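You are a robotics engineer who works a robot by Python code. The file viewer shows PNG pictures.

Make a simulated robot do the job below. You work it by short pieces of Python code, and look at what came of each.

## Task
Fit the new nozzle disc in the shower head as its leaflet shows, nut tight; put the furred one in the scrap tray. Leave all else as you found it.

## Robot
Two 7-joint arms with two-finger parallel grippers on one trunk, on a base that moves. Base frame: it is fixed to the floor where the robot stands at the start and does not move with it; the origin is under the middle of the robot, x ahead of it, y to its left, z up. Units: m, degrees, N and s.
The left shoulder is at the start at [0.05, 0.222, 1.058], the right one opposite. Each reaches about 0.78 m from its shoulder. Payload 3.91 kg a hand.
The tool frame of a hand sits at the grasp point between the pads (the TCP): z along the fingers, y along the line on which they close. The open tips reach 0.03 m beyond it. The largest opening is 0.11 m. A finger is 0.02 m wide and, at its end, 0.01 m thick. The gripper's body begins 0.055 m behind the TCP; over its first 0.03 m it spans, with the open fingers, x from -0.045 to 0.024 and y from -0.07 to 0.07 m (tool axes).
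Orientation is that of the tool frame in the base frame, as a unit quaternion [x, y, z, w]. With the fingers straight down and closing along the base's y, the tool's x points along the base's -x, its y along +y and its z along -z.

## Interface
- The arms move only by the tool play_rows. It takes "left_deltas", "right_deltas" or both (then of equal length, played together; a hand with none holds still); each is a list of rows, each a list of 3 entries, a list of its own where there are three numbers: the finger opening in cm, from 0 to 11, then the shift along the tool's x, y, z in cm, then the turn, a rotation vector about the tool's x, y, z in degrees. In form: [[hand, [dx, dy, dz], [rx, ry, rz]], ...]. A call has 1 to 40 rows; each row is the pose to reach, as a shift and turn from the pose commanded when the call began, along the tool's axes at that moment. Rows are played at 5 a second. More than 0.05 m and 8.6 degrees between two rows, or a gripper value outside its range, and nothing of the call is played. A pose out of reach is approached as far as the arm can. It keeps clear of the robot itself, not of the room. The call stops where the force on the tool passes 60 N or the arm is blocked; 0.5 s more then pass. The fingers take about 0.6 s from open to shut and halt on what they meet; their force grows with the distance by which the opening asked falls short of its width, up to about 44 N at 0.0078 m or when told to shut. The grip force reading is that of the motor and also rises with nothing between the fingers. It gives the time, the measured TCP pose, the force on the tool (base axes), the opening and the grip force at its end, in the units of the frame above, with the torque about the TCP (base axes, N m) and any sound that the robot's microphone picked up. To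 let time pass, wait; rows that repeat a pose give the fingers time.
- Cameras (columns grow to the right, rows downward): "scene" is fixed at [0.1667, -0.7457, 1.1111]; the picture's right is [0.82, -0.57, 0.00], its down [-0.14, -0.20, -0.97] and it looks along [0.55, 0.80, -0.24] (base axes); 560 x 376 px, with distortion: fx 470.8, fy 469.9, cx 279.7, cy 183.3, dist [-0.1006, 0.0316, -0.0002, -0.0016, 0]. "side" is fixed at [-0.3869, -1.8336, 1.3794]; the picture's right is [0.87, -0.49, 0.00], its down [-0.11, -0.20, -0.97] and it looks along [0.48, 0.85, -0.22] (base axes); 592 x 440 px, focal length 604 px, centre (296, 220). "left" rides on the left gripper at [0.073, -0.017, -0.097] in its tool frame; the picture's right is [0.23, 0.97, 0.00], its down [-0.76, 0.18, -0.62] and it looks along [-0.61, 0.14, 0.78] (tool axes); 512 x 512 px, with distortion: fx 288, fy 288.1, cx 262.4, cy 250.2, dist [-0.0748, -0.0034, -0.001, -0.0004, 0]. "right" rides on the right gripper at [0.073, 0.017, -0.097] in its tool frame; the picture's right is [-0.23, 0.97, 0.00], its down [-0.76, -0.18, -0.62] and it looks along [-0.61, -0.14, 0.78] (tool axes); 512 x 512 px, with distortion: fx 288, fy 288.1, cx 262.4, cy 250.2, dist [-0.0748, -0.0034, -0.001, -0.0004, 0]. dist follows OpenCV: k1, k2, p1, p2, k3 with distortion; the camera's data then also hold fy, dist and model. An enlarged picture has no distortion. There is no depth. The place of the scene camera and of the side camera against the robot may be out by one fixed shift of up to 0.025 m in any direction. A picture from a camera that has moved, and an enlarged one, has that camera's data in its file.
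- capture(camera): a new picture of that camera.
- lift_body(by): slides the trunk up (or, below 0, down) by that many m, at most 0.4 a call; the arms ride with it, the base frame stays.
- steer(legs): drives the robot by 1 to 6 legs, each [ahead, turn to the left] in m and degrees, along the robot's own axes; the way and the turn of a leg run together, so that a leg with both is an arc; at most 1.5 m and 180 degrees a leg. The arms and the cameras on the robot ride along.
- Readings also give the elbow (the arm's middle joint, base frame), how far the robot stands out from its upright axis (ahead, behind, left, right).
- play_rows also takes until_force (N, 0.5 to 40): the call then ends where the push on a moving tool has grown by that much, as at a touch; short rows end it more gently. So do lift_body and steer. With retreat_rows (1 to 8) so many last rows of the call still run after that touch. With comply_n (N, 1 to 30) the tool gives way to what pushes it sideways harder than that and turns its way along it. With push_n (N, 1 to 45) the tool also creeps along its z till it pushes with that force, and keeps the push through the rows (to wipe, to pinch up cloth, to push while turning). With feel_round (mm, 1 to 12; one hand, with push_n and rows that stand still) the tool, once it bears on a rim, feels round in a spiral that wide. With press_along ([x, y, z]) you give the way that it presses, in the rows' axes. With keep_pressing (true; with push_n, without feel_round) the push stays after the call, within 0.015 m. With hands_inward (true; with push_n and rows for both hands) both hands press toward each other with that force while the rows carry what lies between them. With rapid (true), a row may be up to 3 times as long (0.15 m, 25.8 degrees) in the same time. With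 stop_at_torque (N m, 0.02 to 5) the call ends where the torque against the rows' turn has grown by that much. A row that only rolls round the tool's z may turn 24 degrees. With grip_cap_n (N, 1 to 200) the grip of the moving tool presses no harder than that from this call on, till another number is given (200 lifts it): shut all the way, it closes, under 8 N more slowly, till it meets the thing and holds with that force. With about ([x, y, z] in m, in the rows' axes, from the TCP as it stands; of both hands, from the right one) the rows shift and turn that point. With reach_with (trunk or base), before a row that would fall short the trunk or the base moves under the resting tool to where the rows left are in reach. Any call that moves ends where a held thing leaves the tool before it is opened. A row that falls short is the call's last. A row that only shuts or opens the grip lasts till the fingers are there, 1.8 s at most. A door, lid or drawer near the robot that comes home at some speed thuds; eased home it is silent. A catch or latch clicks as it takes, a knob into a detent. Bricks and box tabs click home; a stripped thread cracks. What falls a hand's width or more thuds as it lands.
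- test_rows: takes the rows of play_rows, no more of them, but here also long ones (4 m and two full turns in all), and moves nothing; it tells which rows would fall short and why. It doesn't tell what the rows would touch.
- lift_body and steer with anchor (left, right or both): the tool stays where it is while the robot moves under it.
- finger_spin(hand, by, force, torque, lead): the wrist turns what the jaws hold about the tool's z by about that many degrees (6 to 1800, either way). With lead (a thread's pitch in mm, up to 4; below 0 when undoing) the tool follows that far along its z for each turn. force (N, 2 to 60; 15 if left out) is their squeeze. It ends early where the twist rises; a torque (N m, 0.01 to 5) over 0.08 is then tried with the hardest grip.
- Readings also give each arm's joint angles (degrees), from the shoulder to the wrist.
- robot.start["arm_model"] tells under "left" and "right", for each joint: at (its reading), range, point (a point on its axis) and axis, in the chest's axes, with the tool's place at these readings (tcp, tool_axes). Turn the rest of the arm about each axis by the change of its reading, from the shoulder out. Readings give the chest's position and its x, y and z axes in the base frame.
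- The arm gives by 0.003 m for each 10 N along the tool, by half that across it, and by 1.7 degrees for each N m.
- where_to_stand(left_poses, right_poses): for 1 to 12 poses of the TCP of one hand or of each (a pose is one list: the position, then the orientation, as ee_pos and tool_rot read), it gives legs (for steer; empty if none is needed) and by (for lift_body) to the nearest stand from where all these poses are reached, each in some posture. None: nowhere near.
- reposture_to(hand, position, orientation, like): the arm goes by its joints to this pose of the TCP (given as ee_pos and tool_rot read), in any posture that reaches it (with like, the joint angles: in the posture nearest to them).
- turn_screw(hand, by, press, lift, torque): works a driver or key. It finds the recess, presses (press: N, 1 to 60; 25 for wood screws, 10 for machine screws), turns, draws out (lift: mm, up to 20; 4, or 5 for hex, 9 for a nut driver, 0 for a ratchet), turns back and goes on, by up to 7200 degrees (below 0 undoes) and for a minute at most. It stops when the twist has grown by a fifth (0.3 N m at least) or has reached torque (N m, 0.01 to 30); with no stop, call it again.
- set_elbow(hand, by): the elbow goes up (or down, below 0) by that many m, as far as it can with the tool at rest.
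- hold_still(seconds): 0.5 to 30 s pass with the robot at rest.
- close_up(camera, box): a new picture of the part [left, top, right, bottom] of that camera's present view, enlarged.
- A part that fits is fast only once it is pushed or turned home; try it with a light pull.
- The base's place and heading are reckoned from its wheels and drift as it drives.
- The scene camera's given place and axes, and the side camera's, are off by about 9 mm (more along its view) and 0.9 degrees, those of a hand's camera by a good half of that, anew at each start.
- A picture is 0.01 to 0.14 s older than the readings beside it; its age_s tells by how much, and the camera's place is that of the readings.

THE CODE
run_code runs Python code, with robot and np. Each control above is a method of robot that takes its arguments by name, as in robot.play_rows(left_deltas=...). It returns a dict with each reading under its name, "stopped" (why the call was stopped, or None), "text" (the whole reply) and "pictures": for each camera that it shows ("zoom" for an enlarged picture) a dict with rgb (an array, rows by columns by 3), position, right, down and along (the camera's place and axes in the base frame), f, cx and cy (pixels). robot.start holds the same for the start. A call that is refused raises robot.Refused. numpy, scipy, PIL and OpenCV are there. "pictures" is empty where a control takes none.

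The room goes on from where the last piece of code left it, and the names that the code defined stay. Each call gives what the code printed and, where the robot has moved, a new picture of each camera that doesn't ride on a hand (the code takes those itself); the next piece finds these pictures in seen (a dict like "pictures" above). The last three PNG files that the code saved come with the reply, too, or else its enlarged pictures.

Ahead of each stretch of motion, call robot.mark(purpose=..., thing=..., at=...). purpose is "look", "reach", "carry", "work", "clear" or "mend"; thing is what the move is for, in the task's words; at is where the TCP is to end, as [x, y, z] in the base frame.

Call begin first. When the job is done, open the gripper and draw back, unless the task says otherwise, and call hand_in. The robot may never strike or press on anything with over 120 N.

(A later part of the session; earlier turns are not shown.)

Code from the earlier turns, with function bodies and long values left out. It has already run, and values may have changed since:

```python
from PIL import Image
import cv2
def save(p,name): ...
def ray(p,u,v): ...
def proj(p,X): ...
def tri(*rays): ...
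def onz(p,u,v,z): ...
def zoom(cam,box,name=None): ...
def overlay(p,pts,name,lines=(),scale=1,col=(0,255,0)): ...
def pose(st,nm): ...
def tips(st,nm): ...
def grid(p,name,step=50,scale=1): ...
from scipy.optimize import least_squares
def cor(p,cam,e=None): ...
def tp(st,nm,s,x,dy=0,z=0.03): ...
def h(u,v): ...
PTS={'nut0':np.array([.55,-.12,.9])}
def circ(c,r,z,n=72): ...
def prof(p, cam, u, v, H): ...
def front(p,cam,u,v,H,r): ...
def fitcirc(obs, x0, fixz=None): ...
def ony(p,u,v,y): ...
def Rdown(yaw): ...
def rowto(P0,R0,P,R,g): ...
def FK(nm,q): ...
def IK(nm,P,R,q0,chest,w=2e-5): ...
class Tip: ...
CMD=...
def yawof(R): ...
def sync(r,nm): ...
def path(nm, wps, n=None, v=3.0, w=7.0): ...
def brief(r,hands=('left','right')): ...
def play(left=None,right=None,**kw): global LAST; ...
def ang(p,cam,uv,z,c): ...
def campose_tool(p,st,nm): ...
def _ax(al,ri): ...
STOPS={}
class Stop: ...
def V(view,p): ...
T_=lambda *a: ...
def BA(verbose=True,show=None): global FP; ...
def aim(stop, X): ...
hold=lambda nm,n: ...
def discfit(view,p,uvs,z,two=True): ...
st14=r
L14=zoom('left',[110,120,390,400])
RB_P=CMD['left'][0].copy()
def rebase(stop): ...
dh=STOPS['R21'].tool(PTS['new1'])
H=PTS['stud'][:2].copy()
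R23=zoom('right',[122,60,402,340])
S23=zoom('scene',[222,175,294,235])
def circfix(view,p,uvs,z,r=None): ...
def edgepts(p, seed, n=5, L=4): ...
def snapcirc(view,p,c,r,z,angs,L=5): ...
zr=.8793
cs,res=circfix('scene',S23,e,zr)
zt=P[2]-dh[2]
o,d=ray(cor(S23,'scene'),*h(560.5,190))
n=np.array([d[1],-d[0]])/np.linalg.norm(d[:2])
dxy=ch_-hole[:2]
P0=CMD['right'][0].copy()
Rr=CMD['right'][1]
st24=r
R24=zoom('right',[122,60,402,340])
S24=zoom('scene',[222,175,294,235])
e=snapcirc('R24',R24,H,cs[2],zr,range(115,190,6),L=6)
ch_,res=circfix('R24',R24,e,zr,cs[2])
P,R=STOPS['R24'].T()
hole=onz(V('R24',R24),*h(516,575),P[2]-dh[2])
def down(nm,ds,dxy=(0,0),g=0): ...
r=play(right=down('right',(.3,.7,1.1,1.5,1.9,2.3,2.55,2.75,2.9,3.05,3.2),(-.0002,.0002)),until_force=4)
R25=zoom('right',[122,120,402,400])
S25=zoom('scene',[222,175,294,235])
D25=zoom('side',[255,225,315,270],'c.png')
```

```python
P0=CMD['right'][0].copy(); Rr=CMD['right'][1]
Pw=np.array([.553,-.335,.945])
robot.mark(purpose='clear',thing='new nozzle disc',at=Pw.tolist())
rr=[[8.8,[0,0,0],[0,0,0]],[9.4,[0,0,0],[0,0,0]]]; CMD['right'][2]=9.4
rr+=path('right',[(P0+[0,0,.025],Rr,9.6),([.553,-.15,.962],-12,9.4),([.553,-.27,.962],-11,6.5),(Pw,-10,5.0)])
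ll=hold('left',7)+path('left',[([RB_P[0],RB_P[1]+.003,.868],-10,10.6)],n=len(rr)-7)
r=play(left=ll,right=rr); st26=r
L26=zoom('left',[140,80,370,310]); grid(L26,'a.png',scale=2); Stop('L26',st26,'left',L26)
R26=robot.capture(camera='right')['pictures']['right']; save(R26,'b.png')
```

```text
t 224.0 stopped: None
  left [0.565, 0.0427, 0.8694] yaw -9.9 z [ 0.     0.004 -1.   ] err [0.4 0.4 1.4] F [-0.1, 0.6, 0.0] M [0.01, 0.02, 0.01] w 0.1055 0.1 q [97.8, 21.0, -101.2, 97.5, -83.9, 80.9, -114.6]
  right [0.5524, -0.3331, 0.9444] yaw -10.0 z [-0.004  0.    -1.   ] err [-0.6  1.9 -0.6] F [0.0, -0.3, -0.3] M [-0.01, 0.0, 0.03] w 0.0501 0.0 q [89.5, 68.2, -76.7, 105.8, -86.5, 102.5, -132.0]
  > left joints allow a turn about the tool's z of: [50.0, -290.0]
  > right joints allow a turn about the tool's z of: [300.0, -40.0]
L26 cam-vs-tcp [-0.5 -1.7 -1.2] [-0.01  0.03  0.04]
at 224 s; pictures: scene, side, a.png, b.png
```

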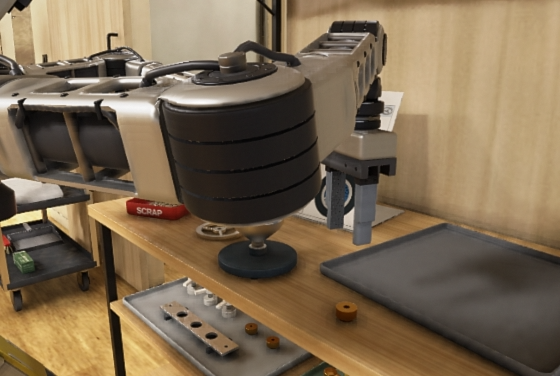

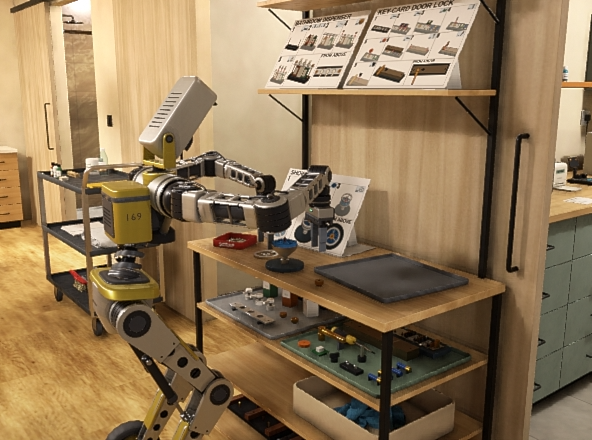

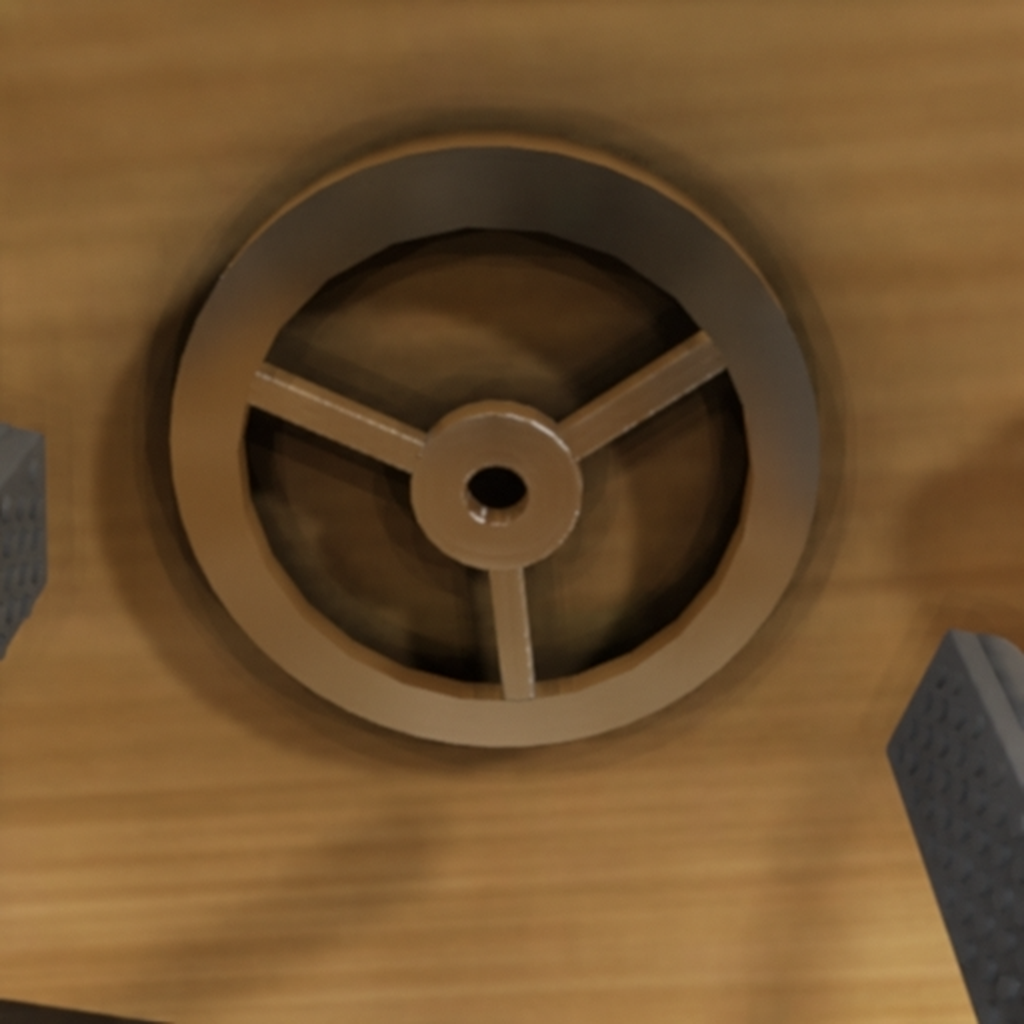

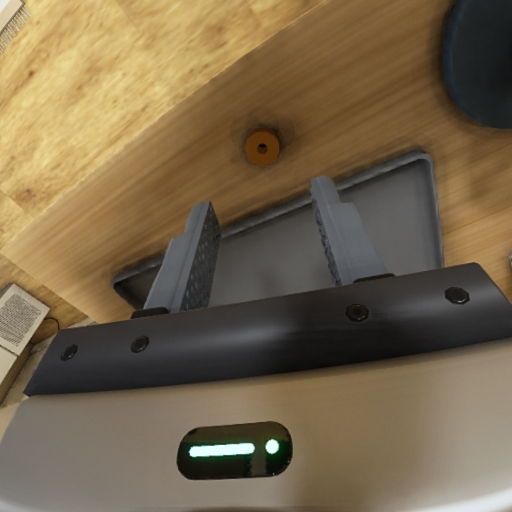

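```python
Xr=onz(V('L26',L26),*h(496,494),.8085); print(Xr,RB_P)
rebase('L26')
Pr=np.array([Xr[0],Xr[1],.8312])
robot.mark(purpose='reach',thing='spoked ring',at=Pr.tolist())
r=play(left=path('left',[(Pr+[0,0,.014],-10,10.4),(Pr,-10,10.0)],n=7),until_force=4); st27=r
L27=zoom('left',[110,120,390,400]); grid(L27,'a.png',scale=2); Stop('L27',st27,'left',L27)
```

```text
[0.5653 0.0404 0.8085] [0.5646 0.0393 0.8305]
t 226.1 stopped: None
  left [0.5655, 0.0385, 0.8321] yaw -9.9 z [ 0.004  0.002 -1.   ] err [ 0.2 -1.9  0.9] F [-0.4, -0.1, -0.1] M [0.03, 0.04, 0.01] w 0.1042 0.0 q [93.9, 20.0, -103.6, 96.5, -87.9, 77.5, -114.0]
  > left joints allow a turn about the tool's z of: [50.0, -290.0]
L27 cam-vs-tcp [-0.7 -1.4 -1.5] [-0.02  0.08  0.06]
at 226 s; pictures: scene, side, a.png
```

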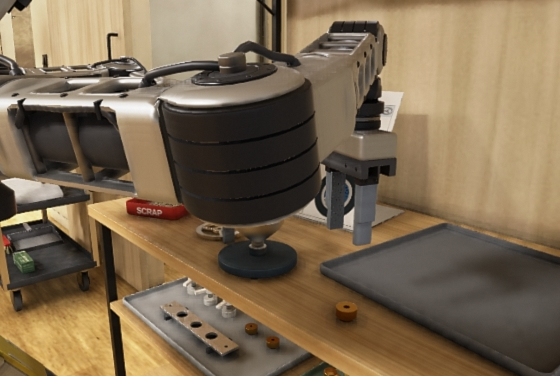

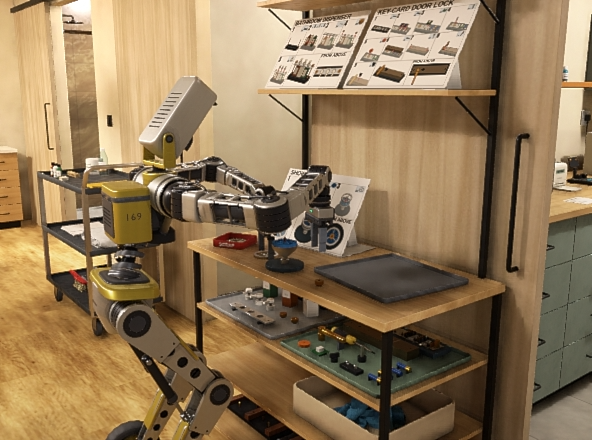

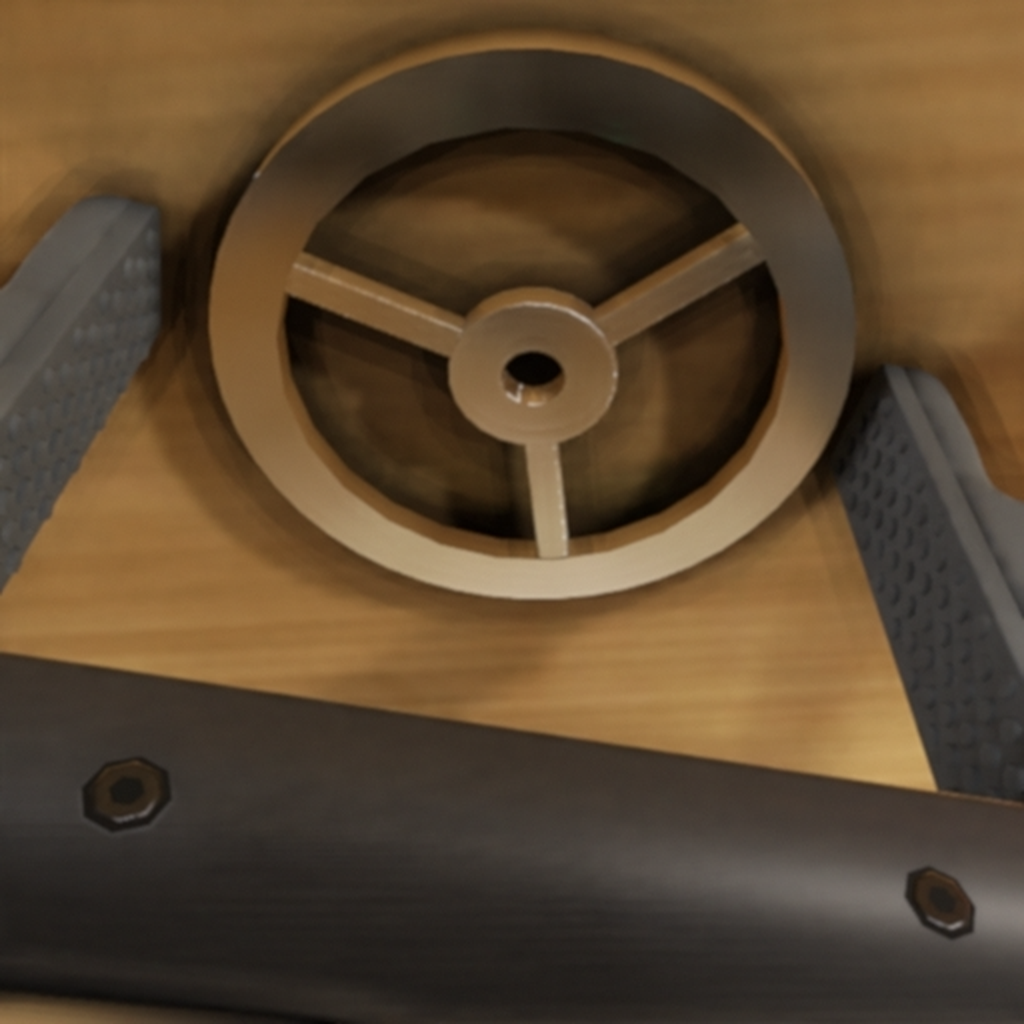

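```python
r=play(left=[[0,[0,.14,0],[0,0,0]]]*3,grip_cap_n=18); st28=r
assert .087<r['left_grip_width']<.091
L28=zoom('left',[110,120,390,400]); save(L28,'c.png')
sync(r,'left'); P0=CMD['left'][0].copy(); Rl=CMD['left'][1]
Pf=np.array([*H,.9147]); robot.mark(purpose='carry',thing='spoked ring',at=Pf.tolist())
r=play(left=path('left',[(P0+[0,0,.03],Rl,0),([.563,.03,.92],Rl,0),([.558,-.04,.958],Rl,0),([H[0],-.113,.954],Rl,0),([H[0]-.0003,H[1]+.0005,.945],Rl,0)])); st29=r
L29=zoom('left',[110,70,390,350]); grid(L29,'a.png',scale=2); Stop('L29',st29,'left',L29)
D29=zoom('side',[255,220,315,265]); grid(D29,'b.png',scale=2)
```

```text
t 227.1 stopped: None
  left [0.564, 0.0404, 0.8305] yaw -9.9 z [ 0.004  0.002 -1.   ] err [-1.5 -1.3 -0.7] F [-0.9, 0.0, 0.1] M [0.02, -0.01, 0.0] w 0.0891 17.6 q [93.9, 20.3, -103.6, 96.6, -88.0, 77.4, -114.2]
  > left_mean force: [0.22, 0.2, 0.2]
  > right_mean force: [-0.17, 0.03, 0.17]
  > left joints allow a turn about the tool's z of: [50.0, -290.0]
t 229.9 stopped: None
  left [0.5543, -0.1202, 0.9451] yaw -9.9 z [ 0.004  0.002 -1.   ] err [1.8 1.1 0.1] F [0.2, 0.1, -0.6] M [0.0, 0.03, 0.01] w 0.089 17.9 q [103.4, -8.8, -93.9, 69.6, -75.8, 89.2, -112.1]
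  > left joints allow a turn about the tool's z of: [60.0, -300.0]
L29 cam-vs-tcp [-1.   0.1  0.2] [0.07 0.16 0.  ]
at 230 s; pictures: scene, side, c.png, a.png, b.png
```

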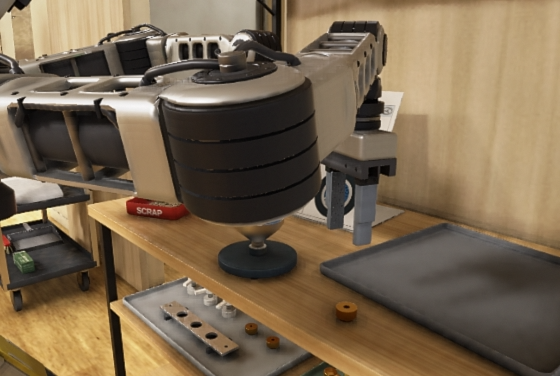

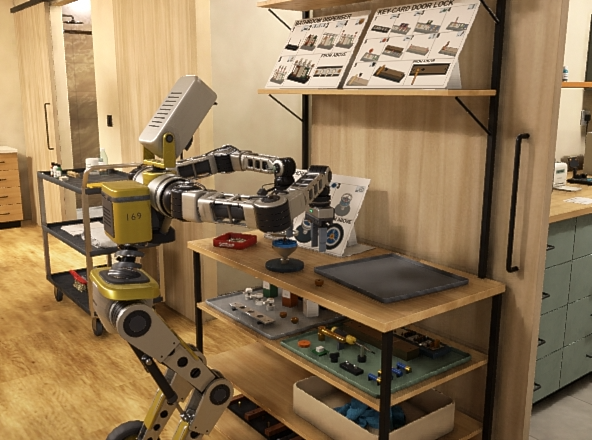

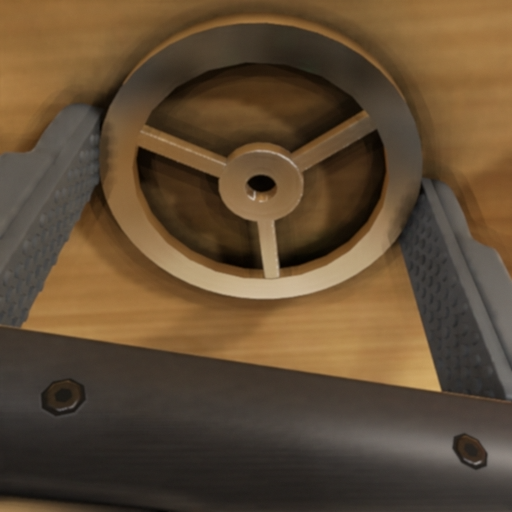

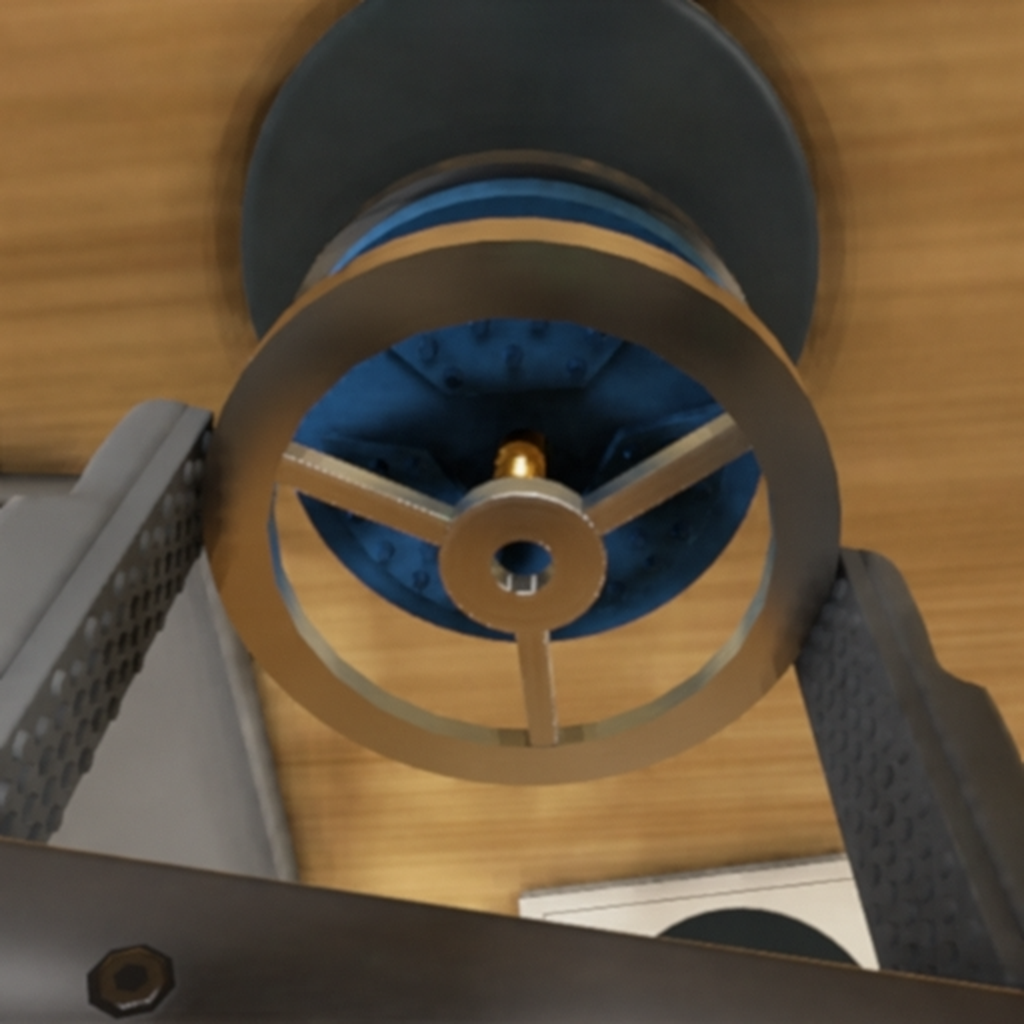

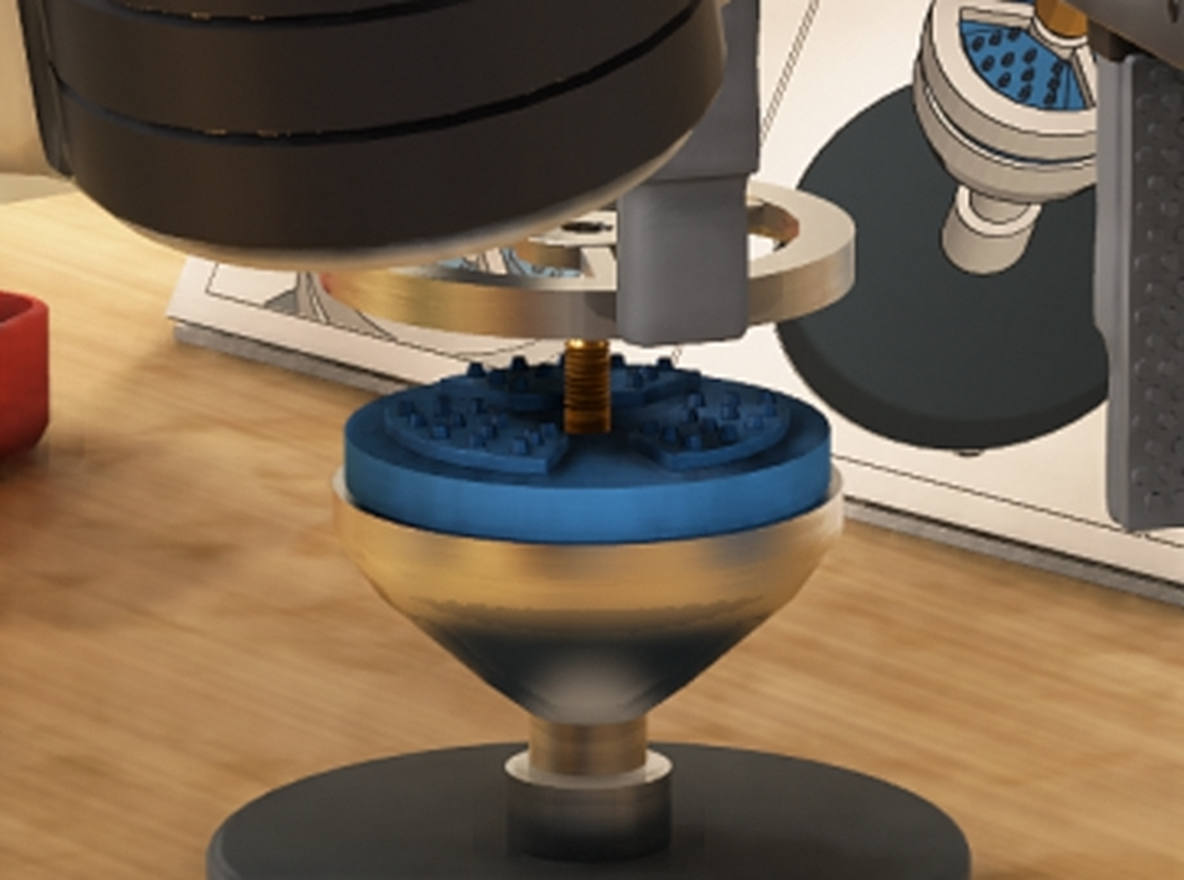

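```python
P,R=STOPS['L29'].T(); print(P)
zt=P[2]-.0222
e=snapcirc('L29',L29,P[:2],.045,zt,list(range(-50,50,10))+list(range(130,230,10)),L=4)
for z in(zt-.001,zt,zt+.001): print(z,circfix('L29',L29,e,z))
hole=onz(V('L29',L29),*h(523,567),zt); print('hole',hole)
e1=snapcirc('L29',L29,H,.041,.8878,list(range(-60,-20,8))+list(range(10,60,8)),L=6)
e2=[(520,196),(440,208),(600,206),(660,234),(380,240)]
e2=edgepts(L29,[(a,(0,1)) for a in e2],L=3)
for z in (.887,.888,.889): print(z,circfix('L29',L29,e1+e2,z))
# the same fit when the ring was lifted off
Stop('L14',st14,'left',L14); print(onz(V('L14',L14),261,189,STOPS['L14'].T()[0][2]-.022))
print('hole in disc',onz(V('L29',L29),*h(521,454),.8878))
```

```text
[ 0.5539 -0.1202  0.9452]
0.9219735634569032 (array([ 0.5542, -0.1204,  0.0448]), array([-0.06, -0.1 , -0.16, -0.07, -0.03,  0.02, -0.03, -0.08,  0.25,
        0.07, -0.17,  0.99, -0.12, -0.35, -0.41, -0.35, -0.41, -0.44,
        0.81,  0.66]))
0.9229735634569032 (array([ 0.5535, -0.1204,  0.0445]), array([-0.06, -0.1 , -0.16, -0.07, -0.03,  0.02, -0.03, -0.08,  0.25,
        0.07, -0.17,  0.98, -0.12, -0.35, -0.41, -0.35, -0.41, -0.44,
        0.8 ,  0.66]))
0.9239735634569032 (array([ 0.5529, -0.1204,  0.0441]), array([-0.06, -0.1 , -0.15, -0.07, -0.03,  0.02, -0.03, -0.07,  0.25,
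        0.07, -0.17,  0.97, -0.12, -0.34, -0.4 , -0.35, -0.41, -0.44,
        0.79,  0.65]))
hole [ 0.5538 -0.1202  0.923 ]
0.887 (array([ 0.5544, -0.121 ,  0.0407]), array([ 0.15,  0.08,  0.29, -0.1 ,  0.08,  0.07, -0.11, -0.04, -0.17,
       -0.27,  0.09,  0.08,  0.19,  0.15,  0.23,  0.15, -0.86]))
0.888 (array([ 0.5539, -0.121 ,  0.0404]), array([ 0.14,  0.08,  0.29, -0.1 ,  0.07,  0.07, -0.11, -0.04, -0.17,
       -0.27,  0.09,  0.08,  0.19,  0.15,  0.23,  0.15, -0.86]))
0.889 (array([ 0.5534, -0.121 ,  0.0402]), array([ 0.14,  0.08,  0.29, -0.1 ,  0.07,  0.07, -0.11, -0.03, -0.17,
       -0.27,  0.09,  0.08,  0.19,  0.15,  0.23,  0.15, -0.85]))
L14 cam-vs-tcp [-0.  -0.7 -0.6] [-0.07  0.09 -0.05]
[ 0.5541 -0.1212  0.9262]
hole in disc [ 0.5542 -0.1216  0.8878]
at 230 s; pictures: none, as the robot has not moved
```

```python
rebase('L29')
r=play(left=down('left',(.4,.8,1.2,1.6,2.0,2.35,2.65,2.9,3.1,3.25,3.4),(0,-.0007)),until_force=4); st30=r
L30=zoom('left',[110,120,390,400]); grid(L30,'a.png',scale=2)
D30=zoom('side',[255,220,315,265]); grid(D30,'b.png',scale=2)
```

```text
t 231.6 stopped: stopped in row 6 (left hand): the force on the tool changed by as much as was asked; the commanded pose now lies on the row's line, as far along as the tool got
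  left [0.553, -0.1206, 0.9316] yaw -9.9 z [ 0.004  0.002 -1.   ] err [-0.9  0.3 20.4] F [-0.7, -0.4, -0.1] M [0.01, 0.03, 0.04] w 0.089 17.7 q [102.0, -8.9, -94.9, 70.0, -76.8, 87.8, -111.7]
  > left joints allow a turn about the tool's z of: [60.0, -300.0]
  > stopped in row 6 (left hand): the force on the tool changed by as much as was asked; the commanded pose now lies on the row's line, as far along as the tool got
at 232 s; pictures: scene, side, a.png, b.png
```

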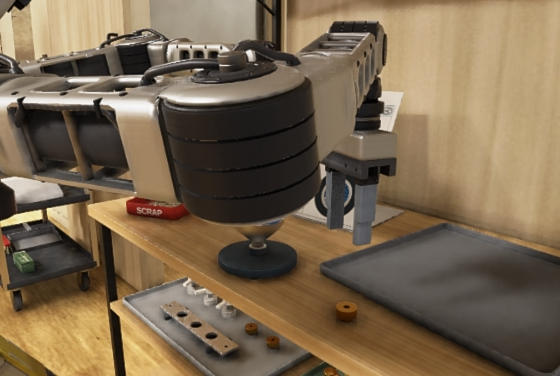

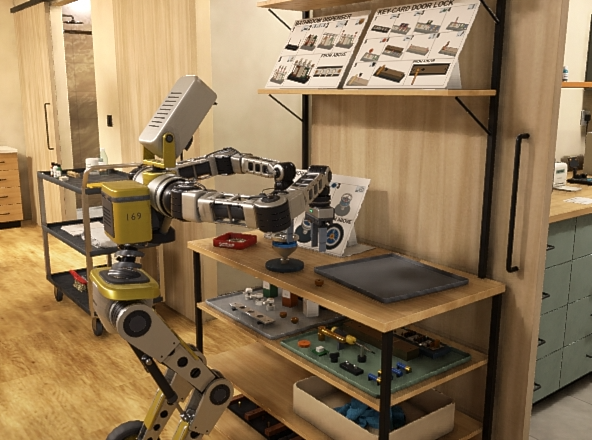

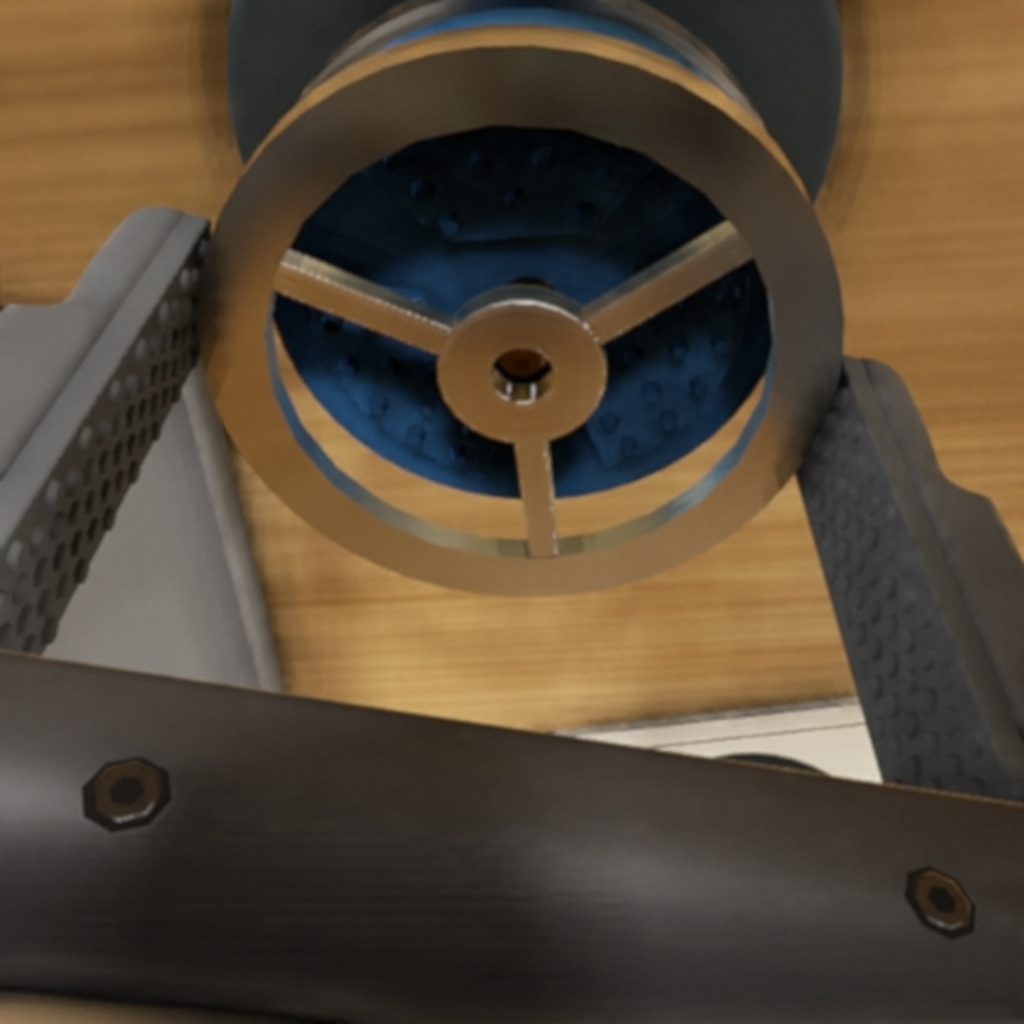

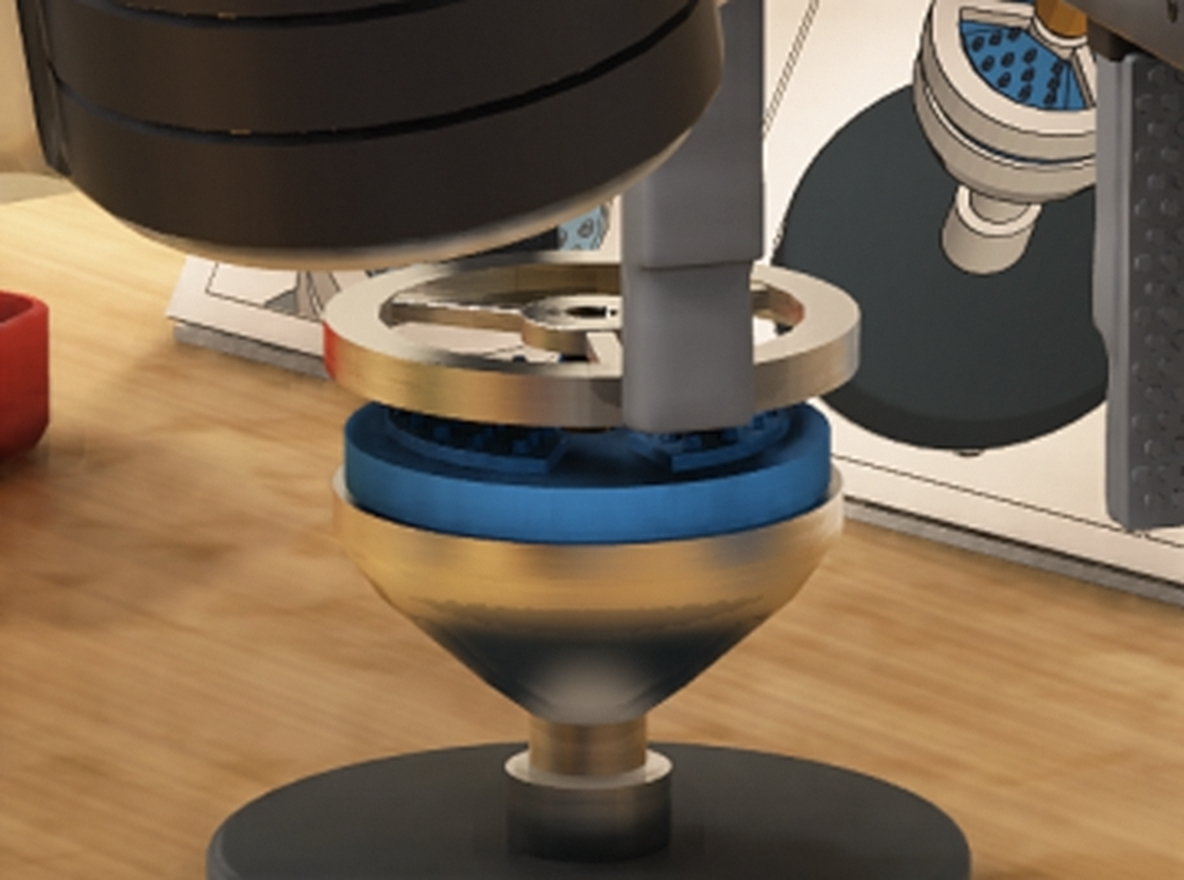

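```python
L30b=zoom('left',[215,180,290,255]); Stop('L30',st30,'left',L30b)
im=np.asarray(L30b['rgb']).astype(float); im=255*(im/255)**.6
Image.fromarray(im.astype(np.uint8)).resize((1024,1024),Image.LANCZOS).save('a.png')
P,R=STOPS['L30'].T(); print(P)
zt=P[2]-.0222
hole=onz(V('L30',L30),*h(522,374),zt); print('hole',hole)
q=dict(V('L30',L30b)); q['rgb']=im
overlay(q,[],'b.png',lines=[circ(hole,.0045,zt),circ(hole,.0045,zt-.004),circ(hole,.012,zt),circ(hole,.003,.9049)],scale=2)
e1=snapcirc('L30',L30,H,.041,.8878,list(range(-60,-20,8))+list(range(10,60,8)),L=5)
for z in (.887,.888): print(z,circfix('L30',L30,e1,z,.0405))
print(onz(V('L30',L30b),255,255,.9049))
```

```text
L30 cam-vs-tcp [ 1.  -1.3 -0.9] [-0.06  0.09 -0.02]
[ 0.5533 -0.1211  0.9313]
hole [ 0.5529 -0.1212  0.9091]
0.887 (array([ 0.5543, -0.1209]), array([ 0.08,  0.03, -0.04, -0.  ,  0.01,  0.07, -0.09, -0.12, -0.  ,
        0.04, -0.02,  0.15]))
0.888 (array([ 0.5533, -0.1208]), array([-0.02, -0.02, -0.06,  0.01,  0.05,  0.14, -0.03, -0.09,  0.  ,
        0.02, -0.08,  0.04]))
[ 0.5529 -0.1211  0.9049]
at 232 s; pictures: a.png, b.png
```

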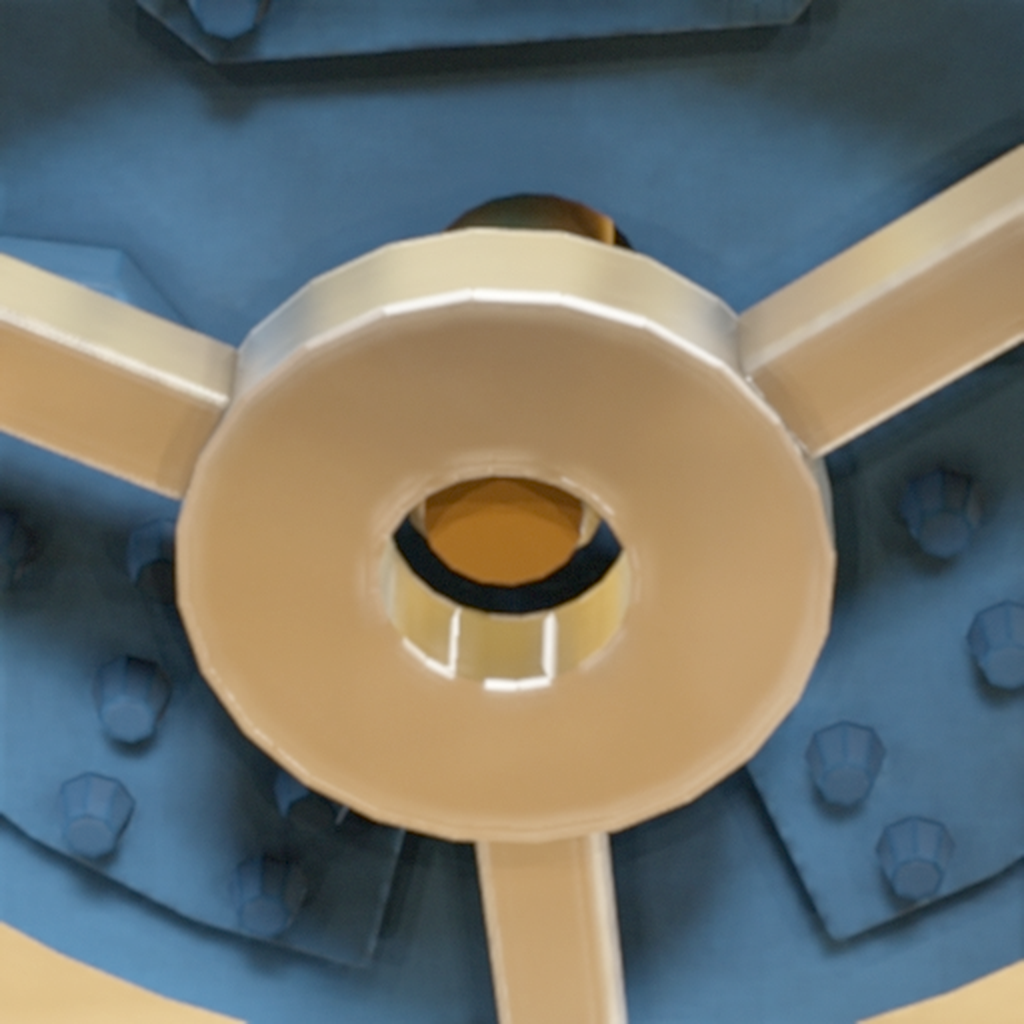

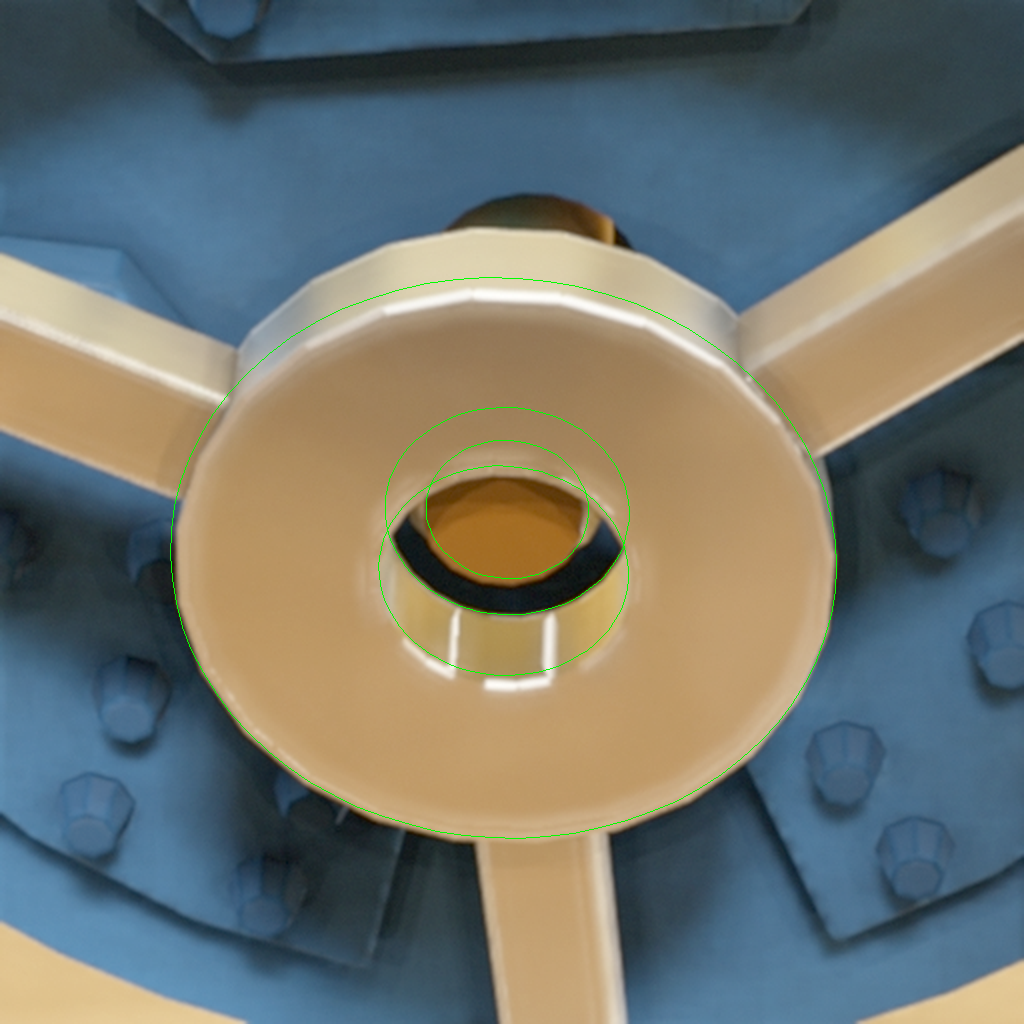

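```python
cs_=cor(D30,'side'); print('stud top px',proj(cs_,PTS['stud'])*2+.5,'D25',proj(cor(D25,'side'),PTS['stud']))
D30b=zoom('side',[268,228,302,254]); grid(D30b,'a.png',scale=2)
print(proj(cor(D30b,'side'),[PTS['stud'],[*H,.8878],[*H,.8793]])*2+.5)
```

```text
stud top px [[586.8395 331.7567]] D25 [[293.1697 116.7283]]
[[583.0908 310.5579]
 [583.4319 471.92  ]
 [583.6011 552.0089]]
at 232 s; pictures: a.png
```

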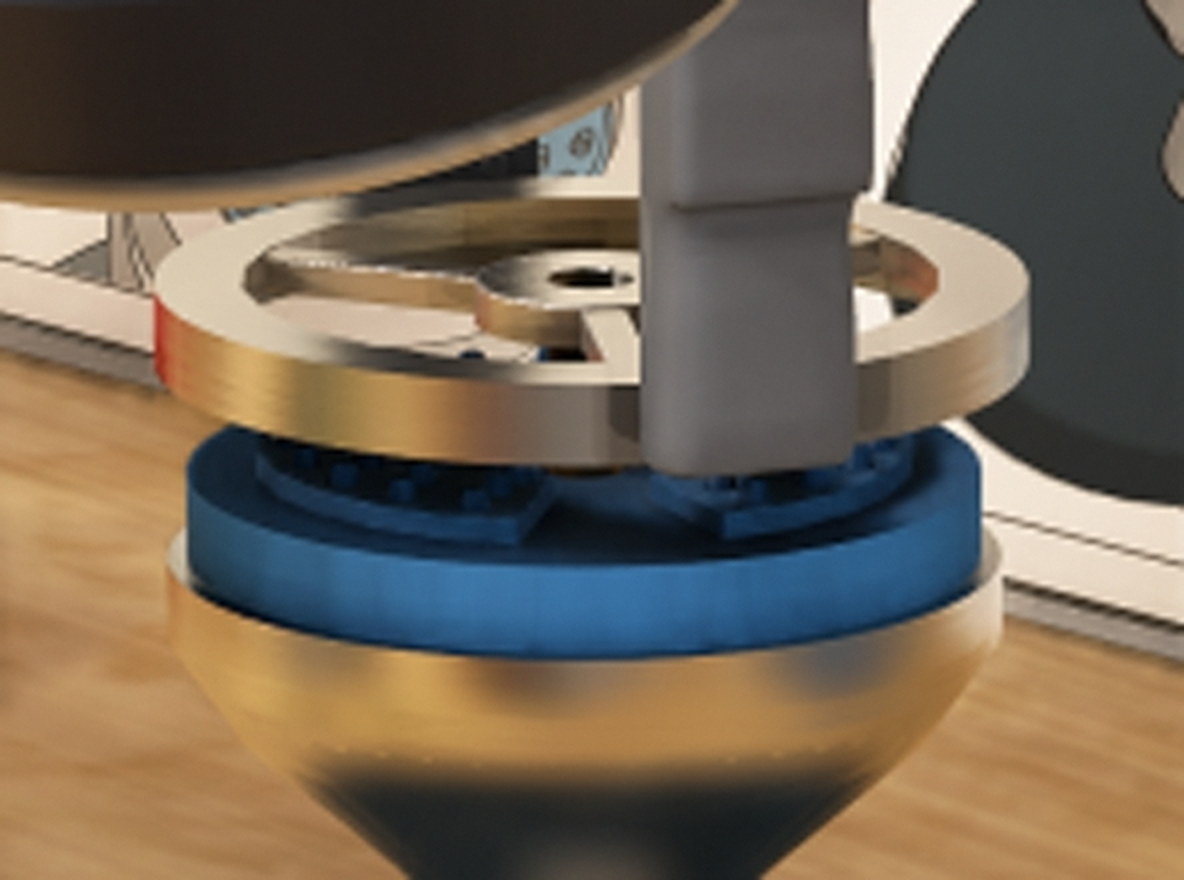

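```python
r=play(left=down('left',(0.02,.12,.3,.55,.85,1.15,1.4,1.6,1.75,1.9,2.05),(-.0006,0)),until_force=5); st31=r
L31=zoom('left',[110,120,390,400]); grid(L31,'a.png',scale=2)
D31=zoom('side',[268,228,302,254]); grid(D31,'b.png',scale=2)
```

```text
t 233.9 stopped: stopped in row 9 (left hand): the force on the tool changed by as much as was asked; the commanded pose now lies on the row's line, as far along as the tool got
  left [0.5519, -0.121, 0.9191] yaw -9.9 z [ 0.004  0.002 -1.   ] err [-0.5 -0.4  8. ] F [-0.3, -0.7, -0.6] M [0.01, 0.03, 0.03] w 0.089 17.4 q [100.8, -9.0, -95.7, 70.4, -77.7, 86.7, -111.4]
  > left joints allow a turn about the tool's z of: [60.0, -300.0]
  > stopped in row 9 (left hand): the force on the tool changed by as much as was asked; the commanded pose now lies on the row's line, as far along as the tool got
at 234 s; pictures: scene, side, a.png, b.png
```

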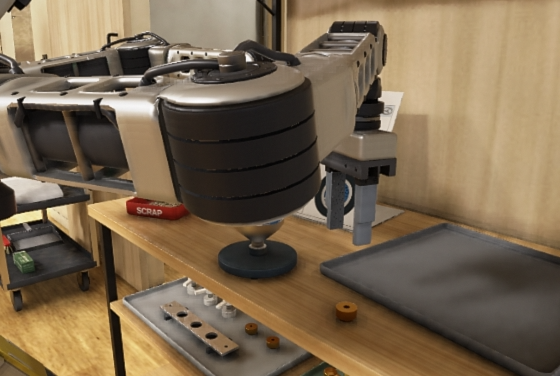

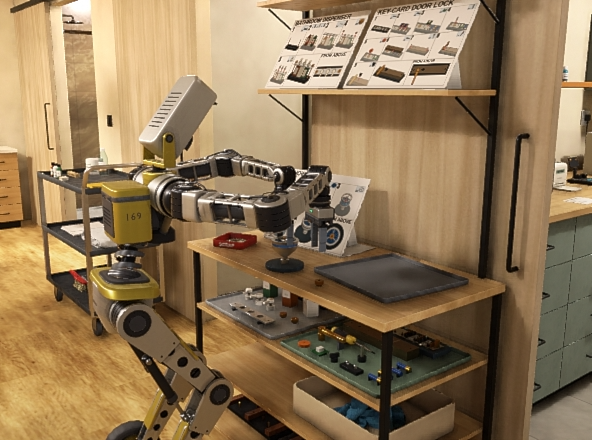

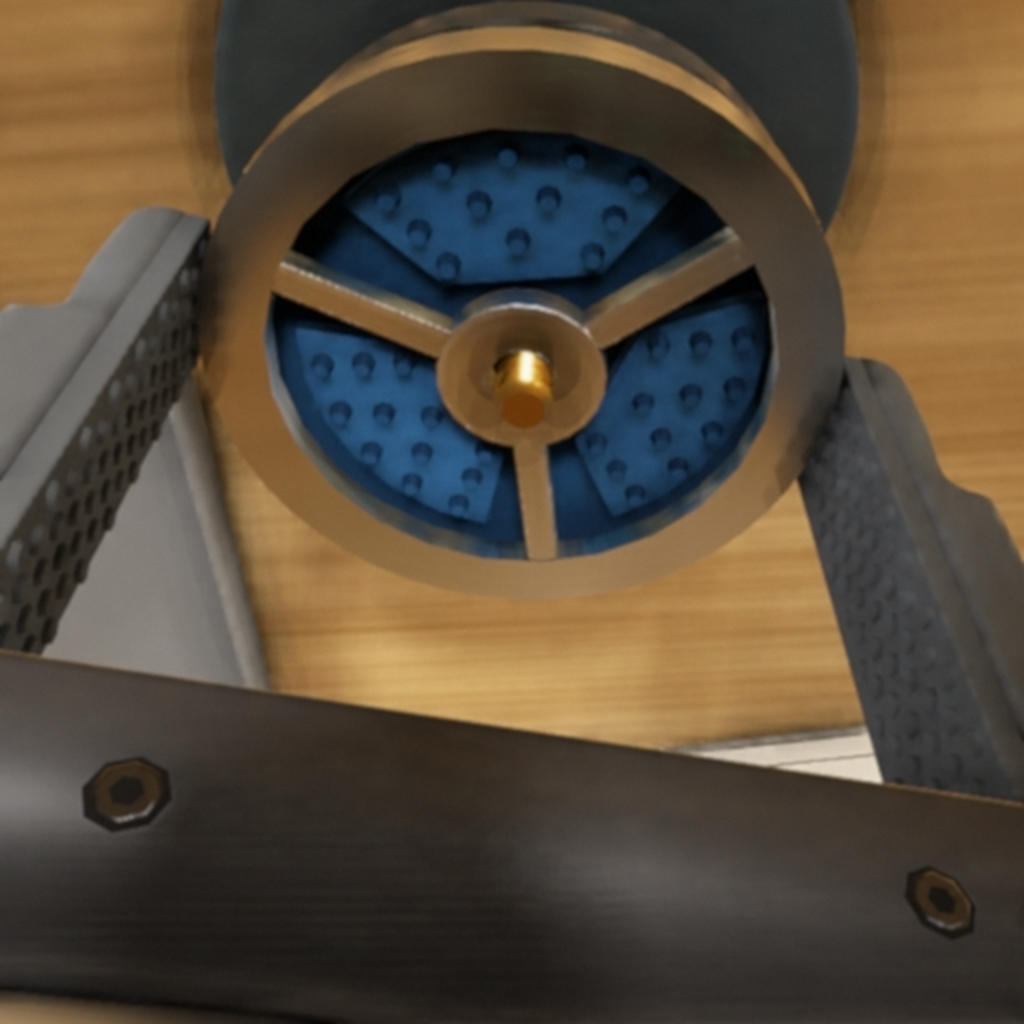

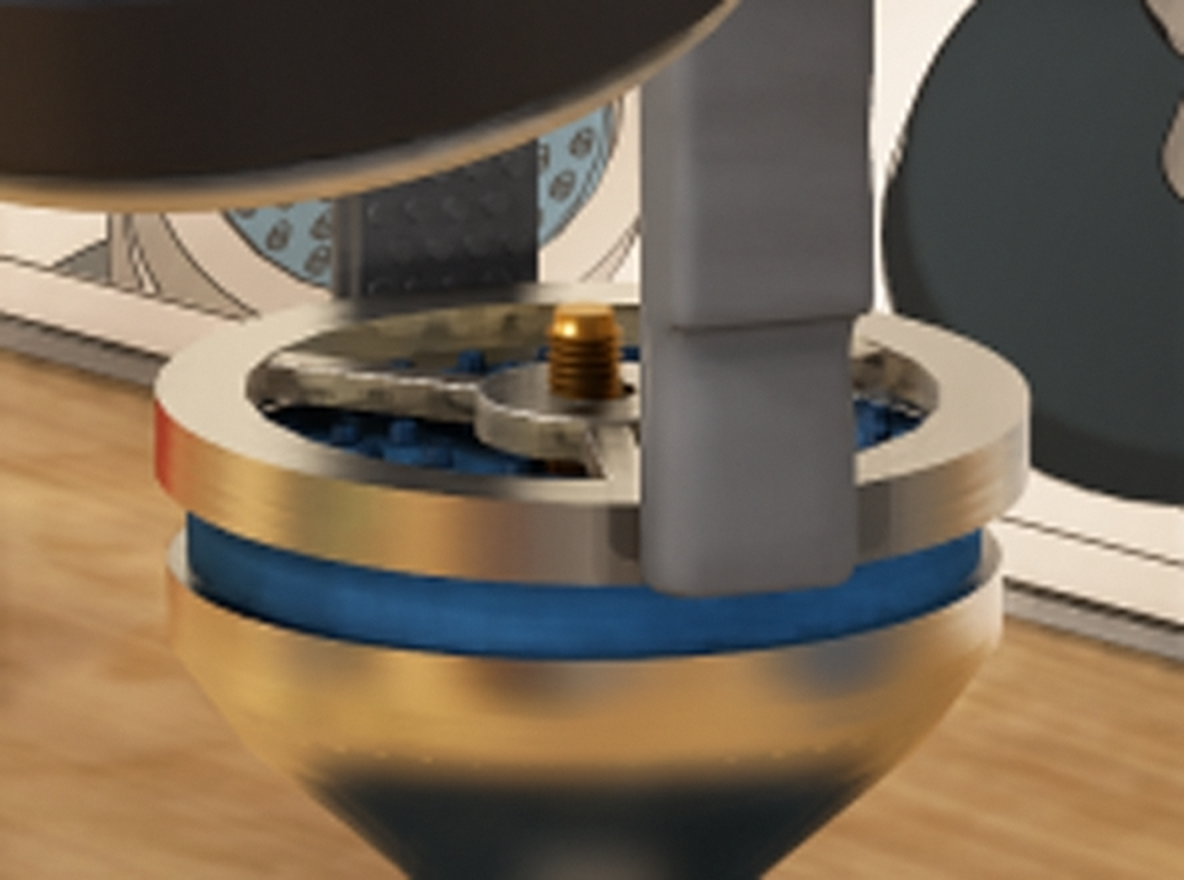

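```python
r=play(left=down('left',(0.0,.08,.2,.32,.44,.56,.68,.8),(-.0005,.0007)),until_force=5); st32=r
L32=zoom('left',[110,120,390,400]); grid(L32,'a.png',scale=2)
D32=zoom('side',[268,228,302,254]); grid(D32,'b.png',scale=2)
```

```text
t 236.2 stopped: stopped in row 8 (left hand): the force on the tool changed by as much as was asked; the commanded pose now lies on the row's line, as far along as the tool got
  left [0.5524, -0.1203, 0.9148] yaw -9.9 z [ 0.004 -0.004 -1.   ] err [ 1.  -0.   3.7] F [-0.1, -0.5, 0.5] M [-0.02, -0.01, -0.01] w 0.089 17.8 q [100.3, -8.6, -96.0, 71.0, -78.1, 86.0, -111.1]
  > left joints allow a turn about the tool's z of: [60.0, -300.0]
  > stopped in row 8 (left hand): the force on the tool changed by as much as was asked; the commanded pose now lies on the row's line, as far along as the tool got
at 236 s; pictures: scene, side, a.png, b.png
```

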